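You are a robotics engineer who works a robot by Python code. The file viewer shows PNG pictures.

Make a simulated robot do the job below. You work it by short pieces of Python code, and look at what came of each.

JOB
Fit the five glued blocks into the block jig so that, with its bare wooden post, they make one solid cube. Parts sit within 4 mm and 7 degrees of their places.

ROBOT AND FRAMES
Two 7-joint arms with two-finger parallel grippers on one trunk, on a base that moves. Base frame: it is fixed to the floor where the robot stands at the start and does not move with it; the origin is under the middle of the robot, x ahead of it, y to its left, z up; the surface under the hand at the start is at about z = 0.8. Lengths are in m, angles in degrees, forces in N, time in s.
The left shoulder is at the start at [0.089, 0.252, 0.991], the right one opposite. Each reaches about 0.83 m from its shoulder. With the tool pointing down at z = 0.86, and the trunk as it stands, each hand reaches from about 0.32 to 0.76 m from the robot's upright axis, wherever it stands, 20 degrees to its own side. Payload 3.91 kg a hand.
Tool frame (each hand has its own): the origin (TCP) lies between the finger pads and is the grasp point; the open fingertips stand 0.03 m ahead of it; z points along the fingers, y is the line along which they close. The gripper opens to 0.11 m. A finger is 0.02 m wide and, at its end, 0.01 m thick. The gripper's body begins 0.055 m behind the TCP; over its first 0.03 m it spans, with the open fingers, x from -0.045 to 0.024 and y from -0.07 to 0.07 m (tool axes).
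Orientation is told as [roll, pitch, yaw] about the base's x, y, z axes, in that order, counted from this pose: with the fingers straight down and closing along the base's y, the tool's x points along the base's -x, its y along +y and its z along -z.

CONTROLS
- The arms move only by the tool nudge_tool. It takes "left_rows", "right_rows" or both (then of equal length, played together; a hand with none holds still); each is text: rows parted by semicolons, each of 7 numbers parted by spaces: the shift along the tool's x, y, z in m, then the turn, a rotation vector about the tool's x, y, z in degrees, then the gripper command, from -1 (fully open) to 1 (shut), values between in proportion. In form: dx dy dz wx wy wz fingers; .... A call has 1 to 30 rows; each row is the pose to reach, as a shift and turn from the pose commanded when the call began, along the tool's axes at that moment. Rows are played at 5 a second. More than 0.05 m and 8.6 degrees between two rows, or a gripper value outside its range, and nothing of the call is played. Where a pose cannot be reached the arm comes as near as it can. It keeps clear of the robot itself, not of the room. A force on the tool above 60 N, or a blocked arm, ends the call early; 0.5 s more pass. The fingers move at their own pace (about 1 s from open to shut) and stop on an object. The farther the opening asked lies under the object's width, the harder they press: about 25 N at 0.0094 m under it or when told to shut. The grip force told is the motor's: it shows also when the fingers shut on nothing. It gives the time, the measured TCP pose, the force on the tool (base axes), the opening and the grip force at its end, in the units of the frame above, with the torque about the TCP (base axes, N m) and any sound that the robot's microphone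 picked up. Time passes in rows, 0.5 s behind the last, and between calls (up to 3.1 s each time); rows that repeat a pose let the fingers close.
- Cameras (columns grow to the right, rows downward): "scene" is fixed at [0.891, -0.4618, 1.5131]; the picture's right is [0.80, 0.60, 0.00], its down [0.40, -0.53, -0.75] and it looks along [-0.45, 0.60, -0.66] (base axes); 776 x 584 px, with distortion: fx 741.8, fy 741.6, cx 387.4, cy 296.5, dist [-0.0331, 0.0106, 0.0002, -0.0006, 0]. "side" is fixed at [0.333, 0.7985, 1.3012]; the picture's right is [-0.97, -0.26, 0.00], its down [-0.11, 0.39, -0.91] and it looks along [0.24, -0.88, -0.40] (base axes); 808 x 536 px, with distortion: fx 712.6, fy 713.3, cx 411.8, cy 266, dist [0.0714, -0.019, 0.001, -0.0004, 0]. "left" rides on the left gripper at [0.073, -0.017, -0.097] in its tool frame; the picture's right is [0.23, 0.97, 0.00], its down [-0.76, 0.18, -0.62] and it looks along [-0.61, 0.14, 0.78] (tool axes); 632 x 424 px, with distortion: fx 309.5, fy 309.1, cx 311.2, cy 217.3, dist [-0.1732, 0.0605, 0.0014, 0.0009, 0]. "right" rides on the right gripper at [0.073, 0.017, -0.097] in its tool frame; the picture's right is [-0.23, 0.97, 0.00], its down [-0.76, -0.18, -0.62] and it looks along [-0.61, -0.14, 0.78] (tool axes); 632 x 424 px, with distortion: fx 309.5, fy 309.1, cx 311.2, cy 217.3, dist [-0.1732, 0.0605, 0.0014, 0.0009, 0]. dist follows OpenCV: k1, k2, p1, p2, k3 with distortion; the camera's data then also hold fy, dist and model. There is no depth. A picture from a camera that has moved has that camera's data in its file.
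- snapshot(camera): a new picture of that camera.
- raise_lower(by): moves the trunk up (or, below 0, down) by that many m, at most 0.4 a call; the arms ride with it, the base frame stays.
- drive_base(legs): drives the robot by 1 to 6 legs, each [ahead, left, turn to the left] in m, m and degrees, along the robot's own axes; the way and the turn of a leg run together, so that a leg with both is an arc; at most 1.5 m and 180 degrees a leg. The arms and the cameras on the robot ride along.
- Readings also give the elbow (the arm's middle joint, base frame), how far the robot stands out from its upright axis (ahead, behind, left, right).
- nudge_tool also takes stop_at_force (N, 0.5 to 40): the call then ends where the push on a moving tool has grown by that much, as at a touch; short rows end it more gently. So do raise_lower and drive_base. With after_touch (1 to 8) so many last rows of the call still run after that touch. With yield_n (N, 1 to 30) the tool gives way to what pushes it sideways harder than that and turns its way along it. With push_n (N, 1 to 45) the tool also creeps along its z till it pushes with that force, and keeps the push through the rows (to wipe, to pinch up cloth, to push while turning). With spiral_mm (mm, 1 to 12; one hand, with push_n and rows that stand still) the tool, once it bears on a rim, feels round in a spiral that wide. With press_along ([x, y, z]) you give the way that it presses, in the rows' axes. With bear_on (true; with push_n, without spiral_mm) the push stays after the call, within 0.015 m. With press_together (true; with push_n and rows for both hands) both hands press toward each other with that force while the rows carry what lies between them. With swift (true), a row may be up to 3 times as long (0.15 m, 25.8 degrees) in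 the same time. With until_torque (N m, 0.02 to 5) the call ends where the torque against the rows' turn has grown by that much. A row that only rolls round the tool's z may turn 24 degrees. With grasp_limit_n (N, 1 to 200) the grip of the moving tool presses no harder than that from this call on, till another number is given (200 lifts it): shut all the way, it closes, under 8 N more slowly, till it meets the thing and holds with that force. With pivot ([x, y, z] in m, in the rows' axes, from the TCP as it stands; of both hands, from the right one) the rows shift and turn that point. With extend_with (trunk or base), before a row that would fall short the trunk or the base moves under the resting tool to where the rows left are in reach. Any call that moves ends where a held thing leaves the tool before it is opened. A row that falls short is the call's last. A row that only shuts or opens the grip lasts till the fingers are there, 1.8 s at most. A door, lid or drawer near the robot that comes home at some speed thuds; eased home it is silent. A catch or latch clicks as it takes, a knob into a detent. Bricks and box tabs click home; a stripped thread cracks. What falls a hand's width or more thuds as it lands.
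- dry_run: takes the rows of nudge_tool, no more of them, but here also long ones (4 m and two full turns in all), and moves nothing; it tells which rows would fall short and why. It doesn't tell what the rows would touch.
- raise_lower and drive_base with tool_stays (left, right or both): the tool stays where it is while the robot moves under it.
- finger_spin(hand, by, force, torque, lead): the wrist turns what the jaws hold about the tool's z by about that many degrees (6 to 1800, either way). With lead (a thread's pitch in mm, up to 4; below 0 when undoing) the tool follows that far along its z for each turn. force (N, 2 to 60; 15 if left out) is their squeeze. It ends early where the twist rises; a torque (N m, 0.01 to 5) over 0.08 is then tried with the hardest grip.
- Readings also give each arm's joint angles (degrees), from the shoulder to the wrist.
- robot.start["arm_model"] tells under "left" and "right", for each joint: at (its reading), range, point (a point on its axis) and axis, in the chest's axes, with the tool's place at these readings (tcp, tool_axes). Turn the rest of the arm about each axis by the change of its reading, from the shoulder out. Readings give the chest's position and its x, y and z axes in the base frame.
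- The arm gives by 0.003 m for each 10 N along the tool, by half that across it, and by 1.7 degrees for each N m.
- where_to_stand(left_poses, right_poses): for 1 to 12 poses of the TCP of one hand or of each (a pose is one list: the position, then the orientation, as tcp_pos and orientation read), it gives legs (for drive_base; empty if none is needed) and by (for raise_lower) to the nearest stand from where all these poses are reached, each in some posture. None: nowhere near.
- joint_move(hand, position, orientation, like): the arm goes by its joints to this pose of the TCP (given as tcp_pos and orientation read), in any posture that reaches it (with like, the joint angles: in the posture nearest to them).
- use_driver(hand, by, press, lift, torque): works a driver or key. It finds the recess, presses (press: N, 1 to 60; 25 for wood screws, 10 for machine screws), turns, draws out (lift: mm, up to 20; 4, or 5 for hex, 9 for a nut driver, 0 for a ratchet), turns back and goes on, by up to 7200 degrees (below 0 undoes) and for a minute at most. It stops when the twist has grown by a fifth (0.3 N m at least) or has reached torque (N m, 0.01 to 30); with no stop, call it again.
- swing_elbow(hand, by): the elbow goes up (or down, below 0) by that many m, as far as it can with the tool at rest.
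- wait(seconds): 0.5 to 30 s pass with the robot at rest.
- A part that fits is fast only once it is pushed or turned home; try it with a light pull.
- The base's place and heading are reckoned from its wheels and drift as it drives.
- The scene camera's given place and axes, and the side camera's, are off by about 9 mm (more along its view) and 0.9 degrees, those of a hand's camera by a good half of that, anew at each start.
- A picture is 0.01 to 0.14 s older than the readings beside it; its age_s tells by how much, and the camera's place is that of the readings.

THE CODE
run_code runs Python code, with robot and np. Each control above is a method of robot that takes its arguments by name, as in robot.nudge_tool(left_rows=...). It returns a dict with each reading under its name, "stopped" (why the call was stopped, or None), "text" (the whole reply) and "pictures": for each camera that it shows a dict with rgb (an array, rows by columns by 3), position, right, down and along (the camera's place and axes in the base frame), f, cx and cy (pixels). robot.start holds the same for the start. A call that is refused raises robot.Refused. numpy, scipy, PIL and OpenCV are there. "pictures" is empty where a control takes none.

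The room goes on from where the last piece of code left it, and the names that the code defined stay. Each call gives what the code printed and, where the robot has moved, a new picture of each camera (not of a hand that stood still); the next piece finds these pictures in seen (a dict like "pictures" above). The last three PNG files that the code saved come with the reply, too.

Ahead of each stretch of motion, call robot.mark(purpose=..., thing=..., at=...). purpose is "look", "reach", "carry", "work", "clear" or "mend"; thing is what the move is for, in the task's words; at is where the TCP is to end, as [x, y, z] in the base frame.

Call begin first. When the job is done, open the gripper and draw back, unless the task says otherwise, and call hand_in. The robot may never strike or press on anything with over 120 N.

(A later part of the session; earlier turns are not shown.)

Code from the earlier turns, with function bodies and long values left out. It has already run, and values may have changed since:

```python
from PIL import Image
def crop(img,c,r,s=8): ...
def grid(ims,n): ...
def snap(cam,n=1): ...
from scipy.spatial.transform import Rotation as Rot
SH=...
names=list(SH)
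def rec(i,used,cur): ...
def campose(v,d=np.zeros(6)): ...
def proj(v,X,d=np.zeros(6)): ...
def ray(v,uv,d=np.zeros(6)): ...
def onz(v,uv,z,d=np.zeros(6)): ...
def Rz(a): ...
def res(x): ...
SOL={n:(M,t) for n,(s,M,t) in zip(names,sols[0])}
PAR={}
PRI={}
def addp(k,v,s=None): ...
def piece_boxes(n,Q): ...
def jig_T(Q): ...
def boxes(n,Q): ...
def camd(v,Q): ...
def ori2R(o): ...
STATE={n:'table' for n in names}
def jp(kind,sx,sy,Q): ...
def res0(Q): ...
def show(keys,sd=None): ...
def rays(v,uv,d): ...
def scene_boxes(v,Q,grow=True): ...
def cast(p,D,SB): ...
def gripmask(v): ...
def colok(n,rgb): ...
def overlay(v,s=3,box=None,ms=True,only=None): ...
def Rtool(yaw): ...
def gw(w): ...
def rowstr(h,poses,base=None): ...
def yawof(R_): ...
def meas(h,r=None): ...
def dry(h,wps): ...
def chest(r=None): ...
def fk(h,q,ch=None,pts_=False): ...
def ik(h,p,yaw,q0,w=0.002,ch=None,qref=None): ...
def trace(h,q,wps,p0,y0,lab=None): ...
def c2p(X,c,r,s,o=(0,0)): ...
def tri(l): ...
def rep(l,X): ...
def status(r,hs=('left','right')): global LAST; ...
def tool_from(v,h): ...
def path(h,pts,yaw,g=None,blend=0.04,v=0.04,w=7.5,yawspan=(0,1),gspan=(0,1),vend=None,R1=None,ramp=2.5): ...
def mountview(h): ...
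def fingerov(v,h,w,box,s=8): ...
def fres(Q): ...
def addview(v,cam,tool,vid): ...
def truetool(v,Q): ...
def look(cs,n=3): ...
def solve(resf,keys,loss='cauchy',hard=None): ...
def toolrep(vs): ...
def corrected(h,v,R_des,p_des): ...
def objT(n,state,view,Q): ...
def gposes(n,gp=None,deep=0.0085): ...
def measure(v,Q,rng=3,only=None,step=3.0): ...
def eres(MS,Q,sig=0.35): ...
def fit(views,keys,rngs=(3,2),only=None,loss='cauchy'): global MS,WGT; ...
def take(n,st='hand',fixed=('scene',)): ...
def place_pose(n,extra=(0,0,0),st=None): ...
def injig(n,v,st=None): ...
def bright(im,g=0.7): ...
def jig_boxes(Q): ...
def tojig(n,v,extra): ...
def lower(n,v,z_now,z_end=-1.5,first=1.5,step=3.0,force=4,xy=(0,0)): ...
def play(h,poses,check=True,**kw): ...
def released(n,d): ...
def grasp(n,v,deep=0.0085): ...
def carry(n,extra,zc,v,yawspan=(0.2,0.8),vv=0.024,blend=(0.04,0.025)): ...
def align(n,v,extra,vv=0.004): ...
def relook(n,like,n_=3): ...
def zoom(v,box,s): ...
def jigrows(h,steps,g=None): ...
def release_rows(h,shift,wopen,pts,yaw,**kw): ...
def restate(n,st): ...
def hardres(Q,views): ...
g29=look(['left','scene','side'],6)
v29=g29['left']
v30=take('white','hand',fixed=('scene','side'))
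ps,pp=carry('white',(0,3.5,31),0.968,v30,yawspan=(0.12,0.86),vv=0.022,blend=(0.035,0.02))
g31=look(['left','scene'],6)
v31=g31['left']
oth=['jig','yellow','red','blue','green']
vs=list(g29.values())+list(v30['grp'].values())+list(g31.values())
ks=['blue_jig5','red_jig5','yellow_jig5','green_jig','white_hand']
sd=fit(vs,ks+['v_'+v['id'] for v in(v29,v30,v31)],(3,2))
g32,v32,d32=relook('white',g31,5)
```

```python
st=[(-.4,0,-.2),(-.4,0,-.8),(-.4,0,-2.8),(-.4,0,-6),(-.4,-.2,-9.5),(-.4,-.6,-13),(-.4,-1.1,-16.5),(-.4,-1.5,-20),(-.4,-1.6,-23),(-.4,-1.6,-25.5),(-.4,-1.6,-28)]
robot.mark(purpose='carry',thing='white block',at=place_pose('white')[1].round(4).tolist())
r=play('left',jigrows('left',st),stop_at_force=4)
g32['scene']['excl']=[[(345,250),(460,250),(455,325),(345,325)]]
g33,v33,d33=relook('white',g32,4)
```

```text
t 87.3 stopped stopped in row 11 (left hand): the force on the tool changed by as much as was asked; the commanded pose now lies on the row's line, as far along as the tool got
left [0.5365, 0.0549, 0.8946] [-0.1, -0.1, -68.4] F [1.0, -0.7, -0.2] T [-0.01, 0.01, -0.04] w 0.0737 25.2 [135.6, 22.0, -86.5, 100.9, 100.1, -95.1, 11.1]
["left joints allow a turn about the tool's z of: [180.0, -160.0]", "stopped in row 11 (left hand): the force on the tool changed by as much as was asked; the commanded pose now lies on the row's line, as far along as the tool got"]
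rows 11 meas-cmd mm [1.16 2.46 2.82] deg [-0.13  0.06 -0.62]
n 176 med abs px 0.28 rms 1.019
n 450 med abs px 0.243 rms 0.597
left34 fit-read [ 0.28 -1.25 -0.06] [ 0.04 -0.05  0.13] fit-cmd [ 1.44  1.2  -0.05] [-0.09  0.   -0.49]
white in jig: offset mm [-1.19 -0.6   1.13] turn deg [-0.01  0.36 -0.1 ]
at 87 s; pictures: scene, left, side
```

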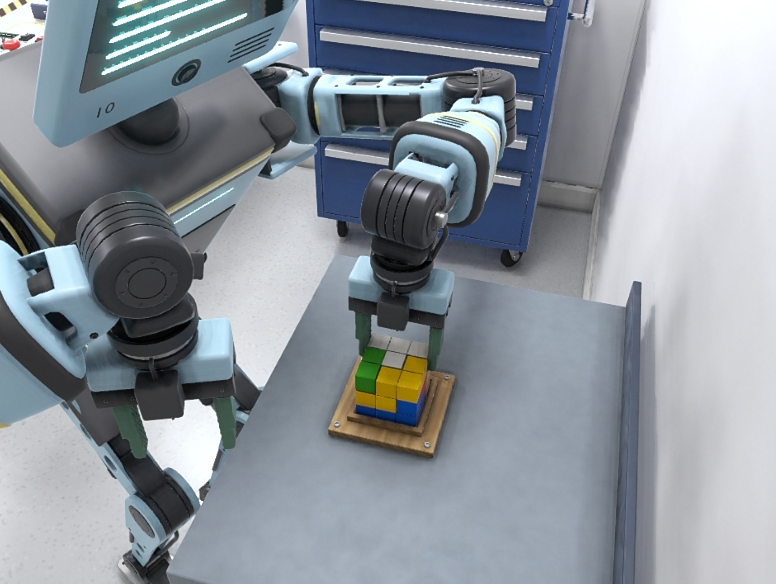

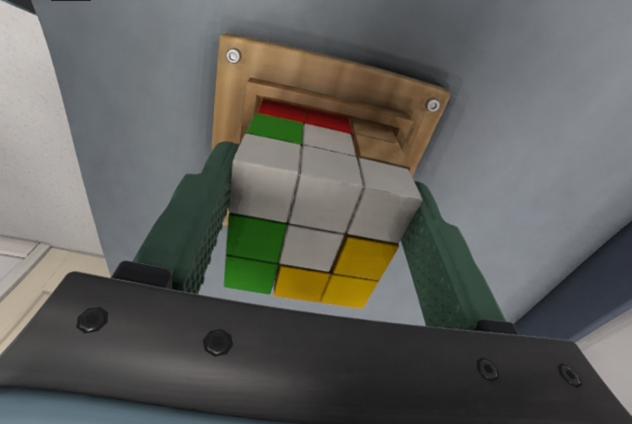

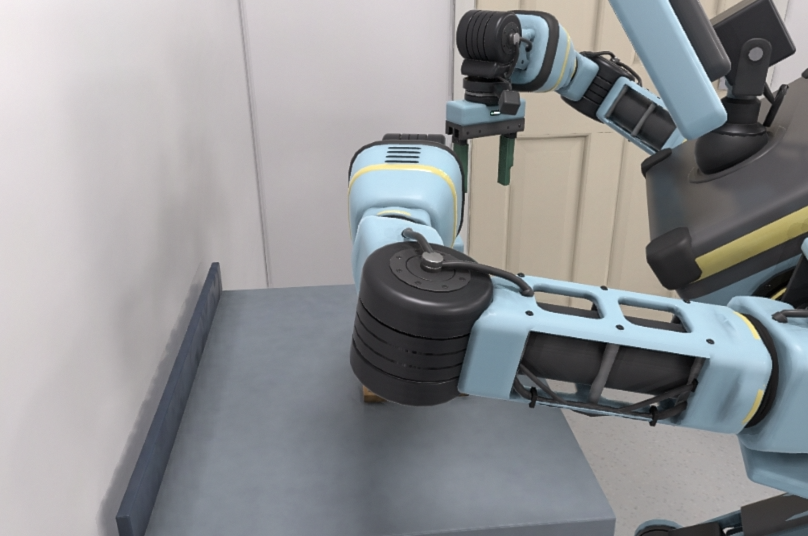

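```python
end=[0.49,0.21,1.01]
ps=release_rows('left',(0,0,0),0.096,[0.975,end],-62,g=-1.0,blend=0.035,yawspan=(0.3,1.0),gspan=(0.0,0.4),v=0.034,ramp=3.5)
print(np.array([[*p_,yawof(R_),g_] for R_,p_,g_ in ps]).round(3).tolist())
robot.mark(purpose='clear',thing='white block',at=end)
r=play('left',ps)
released('white',(-1,-0.4,1.0))
for n in('blue','red','yellow','green'): restate(n,'jig6')
for n in names: k=n+'_'+STATE[n]; PRI[k]=(PRI[k][0],np.array([.002,.002,.001,.02,.02,.03]))
g34=look(['left','scene','side'],6); v34=g34['left']
fit([v34],['v_'+v34['id']],(7,4,3),only=['jig'])
ks=[n+'_'+STATE[n] for n in names]
sd=fit(list(g34.values()),ks+['v_'+v34['id']],(4,3,2)); show(ks,sd)
p=PAR['dim'][0]
for n in names:
    q=PAR[n+'_'+STATE[n]]; c=(np.array(SH[n])@SOL[n][0].T+[0,0,.5])*p
    d=c@Rot.from_rotvec(q[3:]).as_matrix().T-c+q[:3]-[0,0,0.001]
    print(n,'worst cube off mm',(np.linalg.norm(d,axis=1).max()*1000).round(2),'turn deg',np.degrees(np.linalg.norm(q[3:])).round(2))
Image.fromarray(np.hstack([zoom(g34['scene'],(325,325,460,460),7),zoom(g34['side'],(348,275,483,410),7)])).save('a.png')
Image.fromarray(bright(overlay(v34,3,(130,0,530,260),ms=False),.8)).save('b.png')
```

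```text
[[0.535, 0.052, 0.895, -67.779, -0.745], [0.535, 0.052, 0.899, -67.779, -0.753], [0.535, 0.052, 0.913, -67.779, -0.784], [0.535, 0.052, 0.935, -67.779, -0.851], [0.534, 0.058, 0.965, -67.777, -0.946], [0.526, 0.083, 0.982, -66.899, -1.0], [0.518, 0.113, 0.988, -65.708, -1.0], [0.509, 0.143, 0.995, -64.396, -1.0], [0.501, 0.172, 1.001, -63.197, -1.0], [0.495, 0.193, 1.006, -62.454, -1.0], [0.491, 0.206, 1.009, -62.099, -1.0], [0.49, 0.21, 1.01, -62.0, -1.0]]
t 90.4 stopped None
left [0.4919, 0.21, 1.0101] [0.2, -0.3, -62.4] F [-0.2, 0.7, -0.4] T [0.0, 0.0, 0.01] w 0.1098 0.0 [148.3, 46.6, -81.3, 111.6, 114.4, -106.6, 7.4]
["left joints allow a turn about the tool's z of: [180.0, -170.0]"]
rows 12 meas-cmd mm [1.9 0.  0.1] deg [-0.17 -0.32 -0.4 ]
n 183 med abs px 0.097 rms 0.457
n 553 med abs px 0.121 rms 0.461
yellow_jig6 [0.12, -1.68, 0.83, -0.07, -0.02, -0.2] +-[0.41, 0.47, 0.35, 0.71, 0.54, 0.74]
green_jig6 [-0.94, -0.24, 1.09, -0.03, 0.16, -0.29] +-[0.7, 1.02, 0.4, 0.67, 0.64, 0.45]
blue_jig6 [-0.29, -1.03, 1.09, -0.07, 0.11, 0.27] +-[0.86, 1.6, 0.97, 1.12, 1.02, 1.43]
white_jig [-1.32, -0.74, 0.95, -0.15, 0.2, 0.01] +-[0.34, 0.79, 0.26, 0.92, 0.43, 0.46]
red_jig6 [-0.26, 0.08, 1.29, -0.31, 0.28, -0.35] +-[2.0, 2.0, 1.0, 1.15, 1.15, 1.72]
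yellow worst cube off mm 1.74 turn deg 0.21
green worst cube off mm 0.94 turn deg 0.34
blue worst cube off mm 1.29 turn deg 0.3
white worst cube off mm 1.46 turn deg 0.25
red worst cube off mm 0.41 turn deg 0.54
at 90 s; pictures: scene, left, side, a.png, b.png
```

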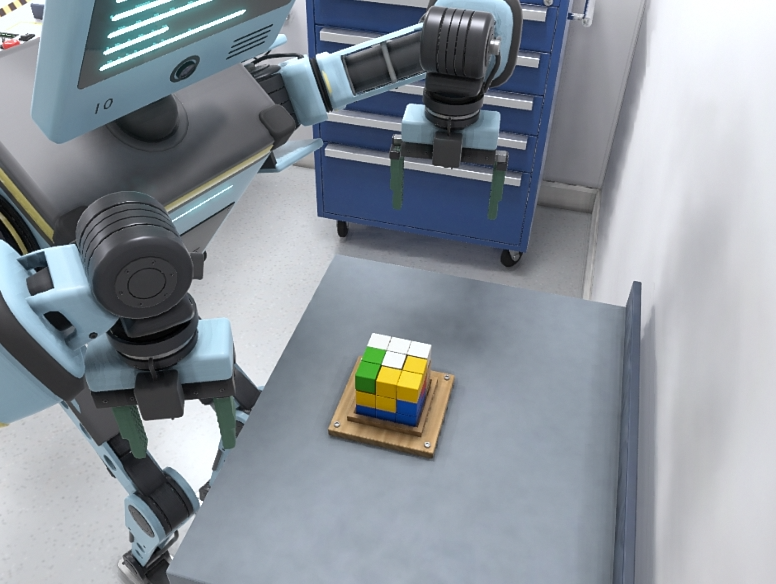

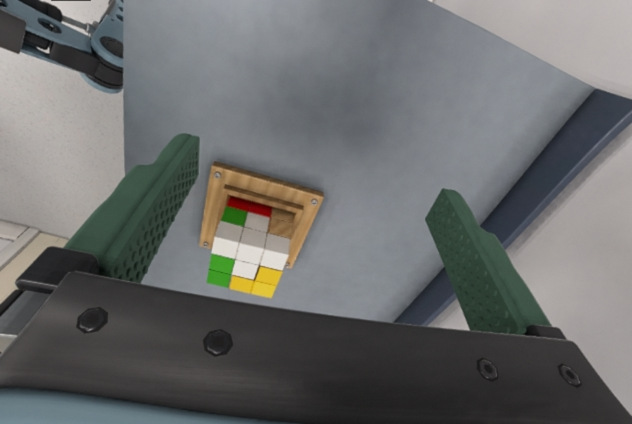

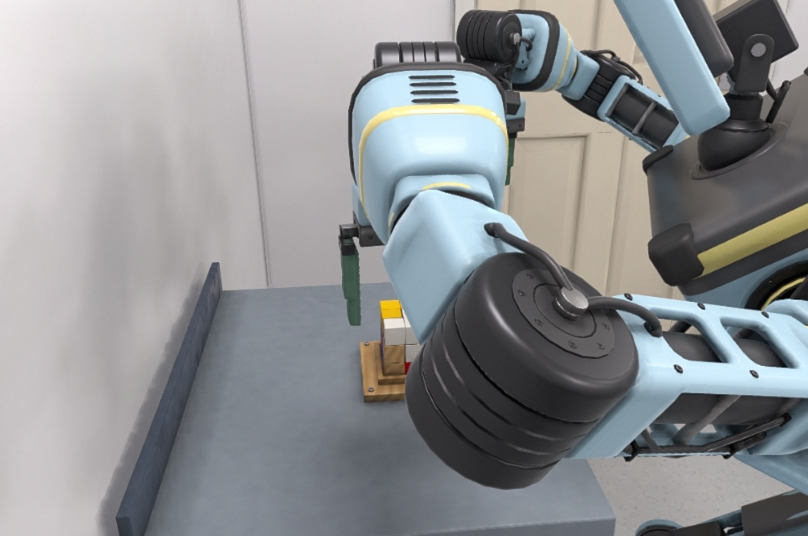

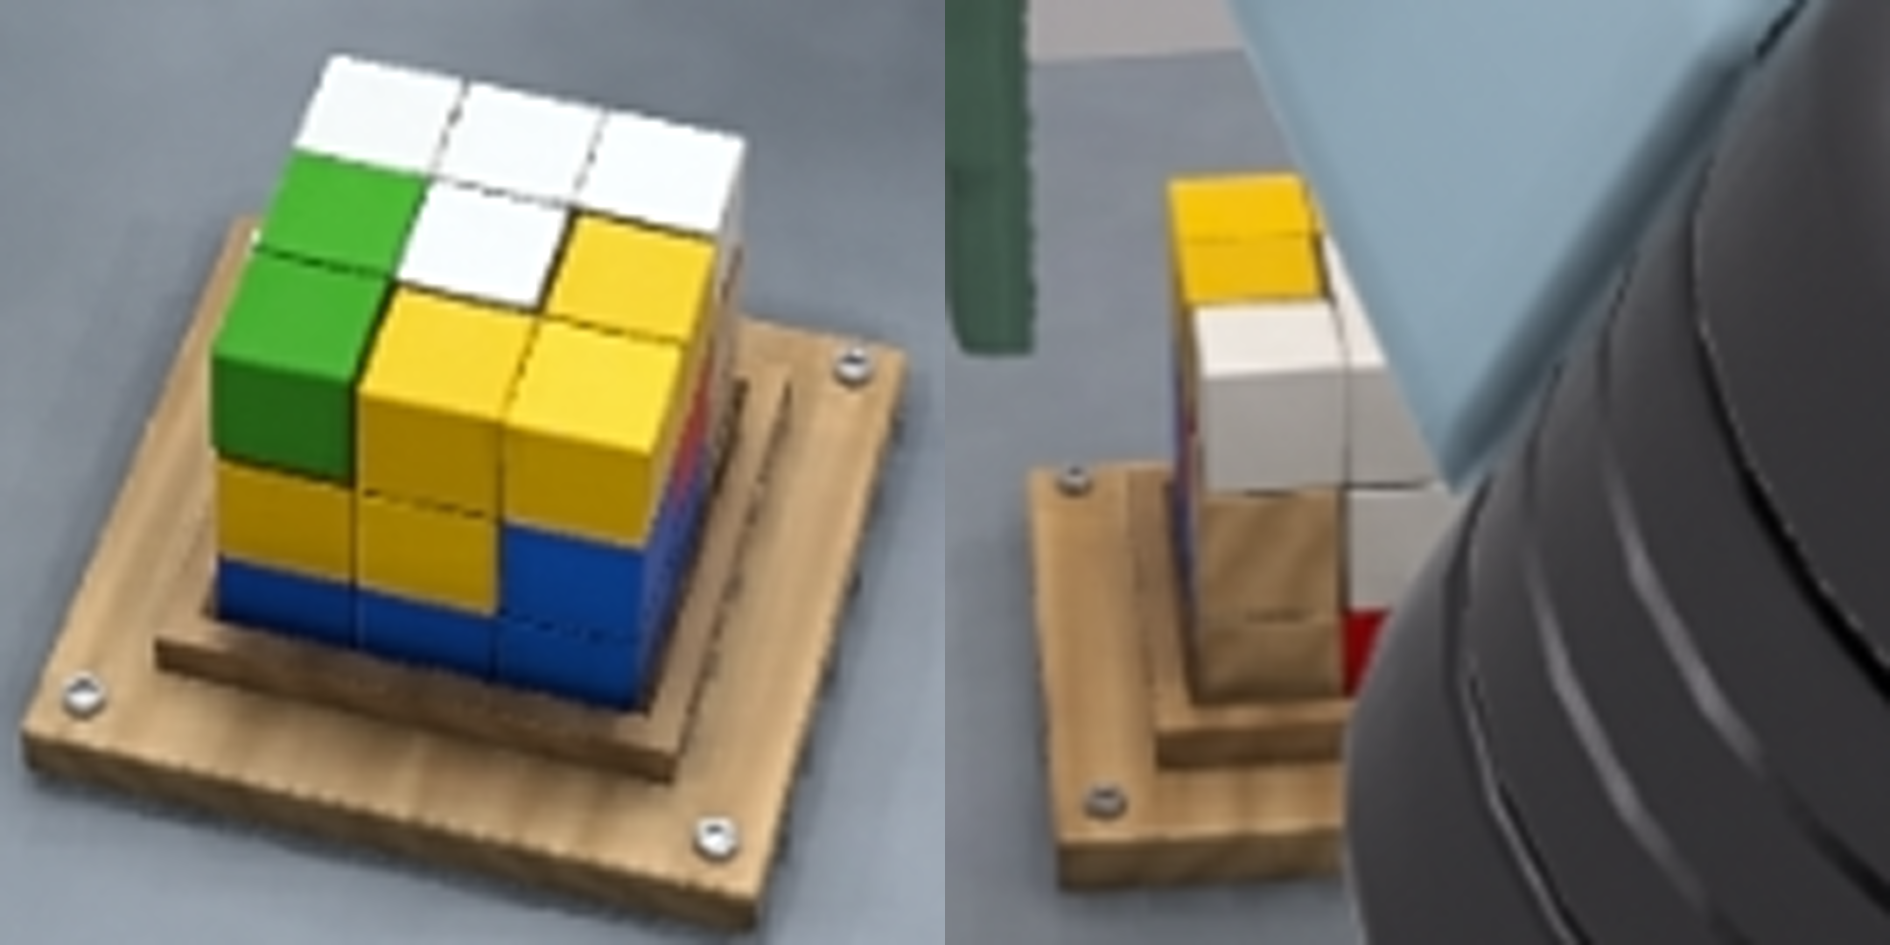

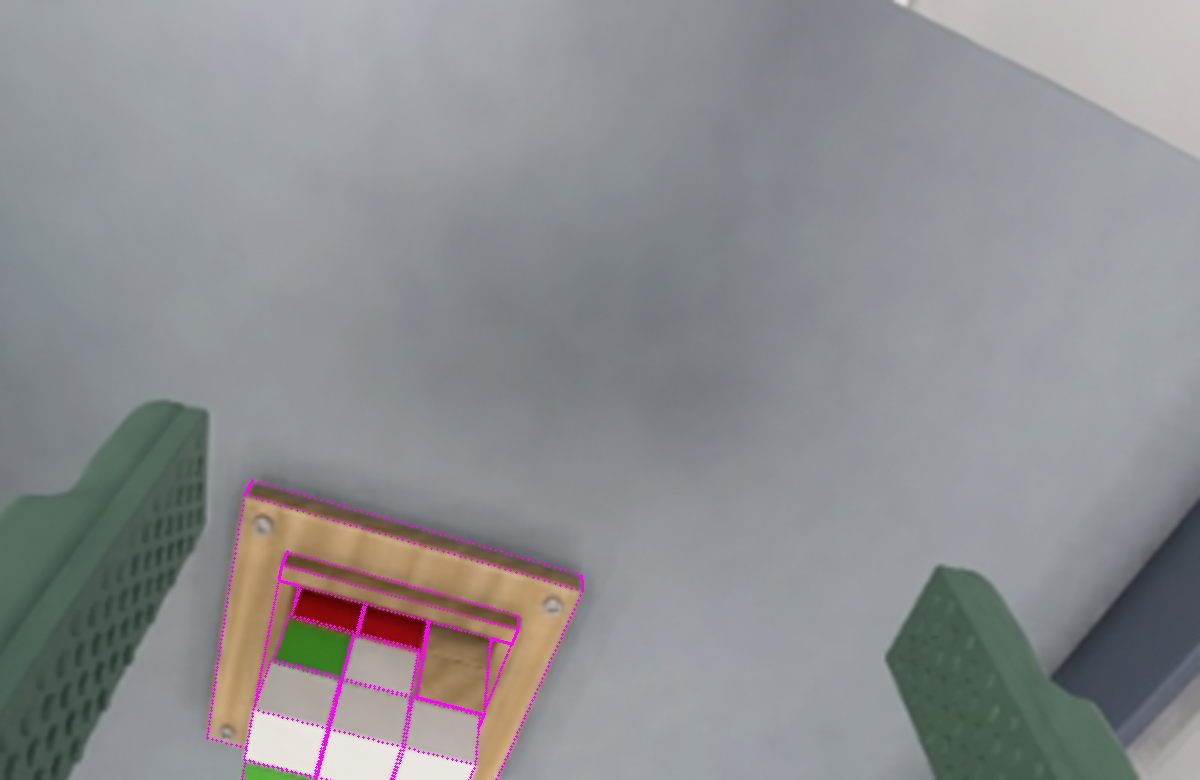

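Request:
hand_in()

```text
Handed in.
```

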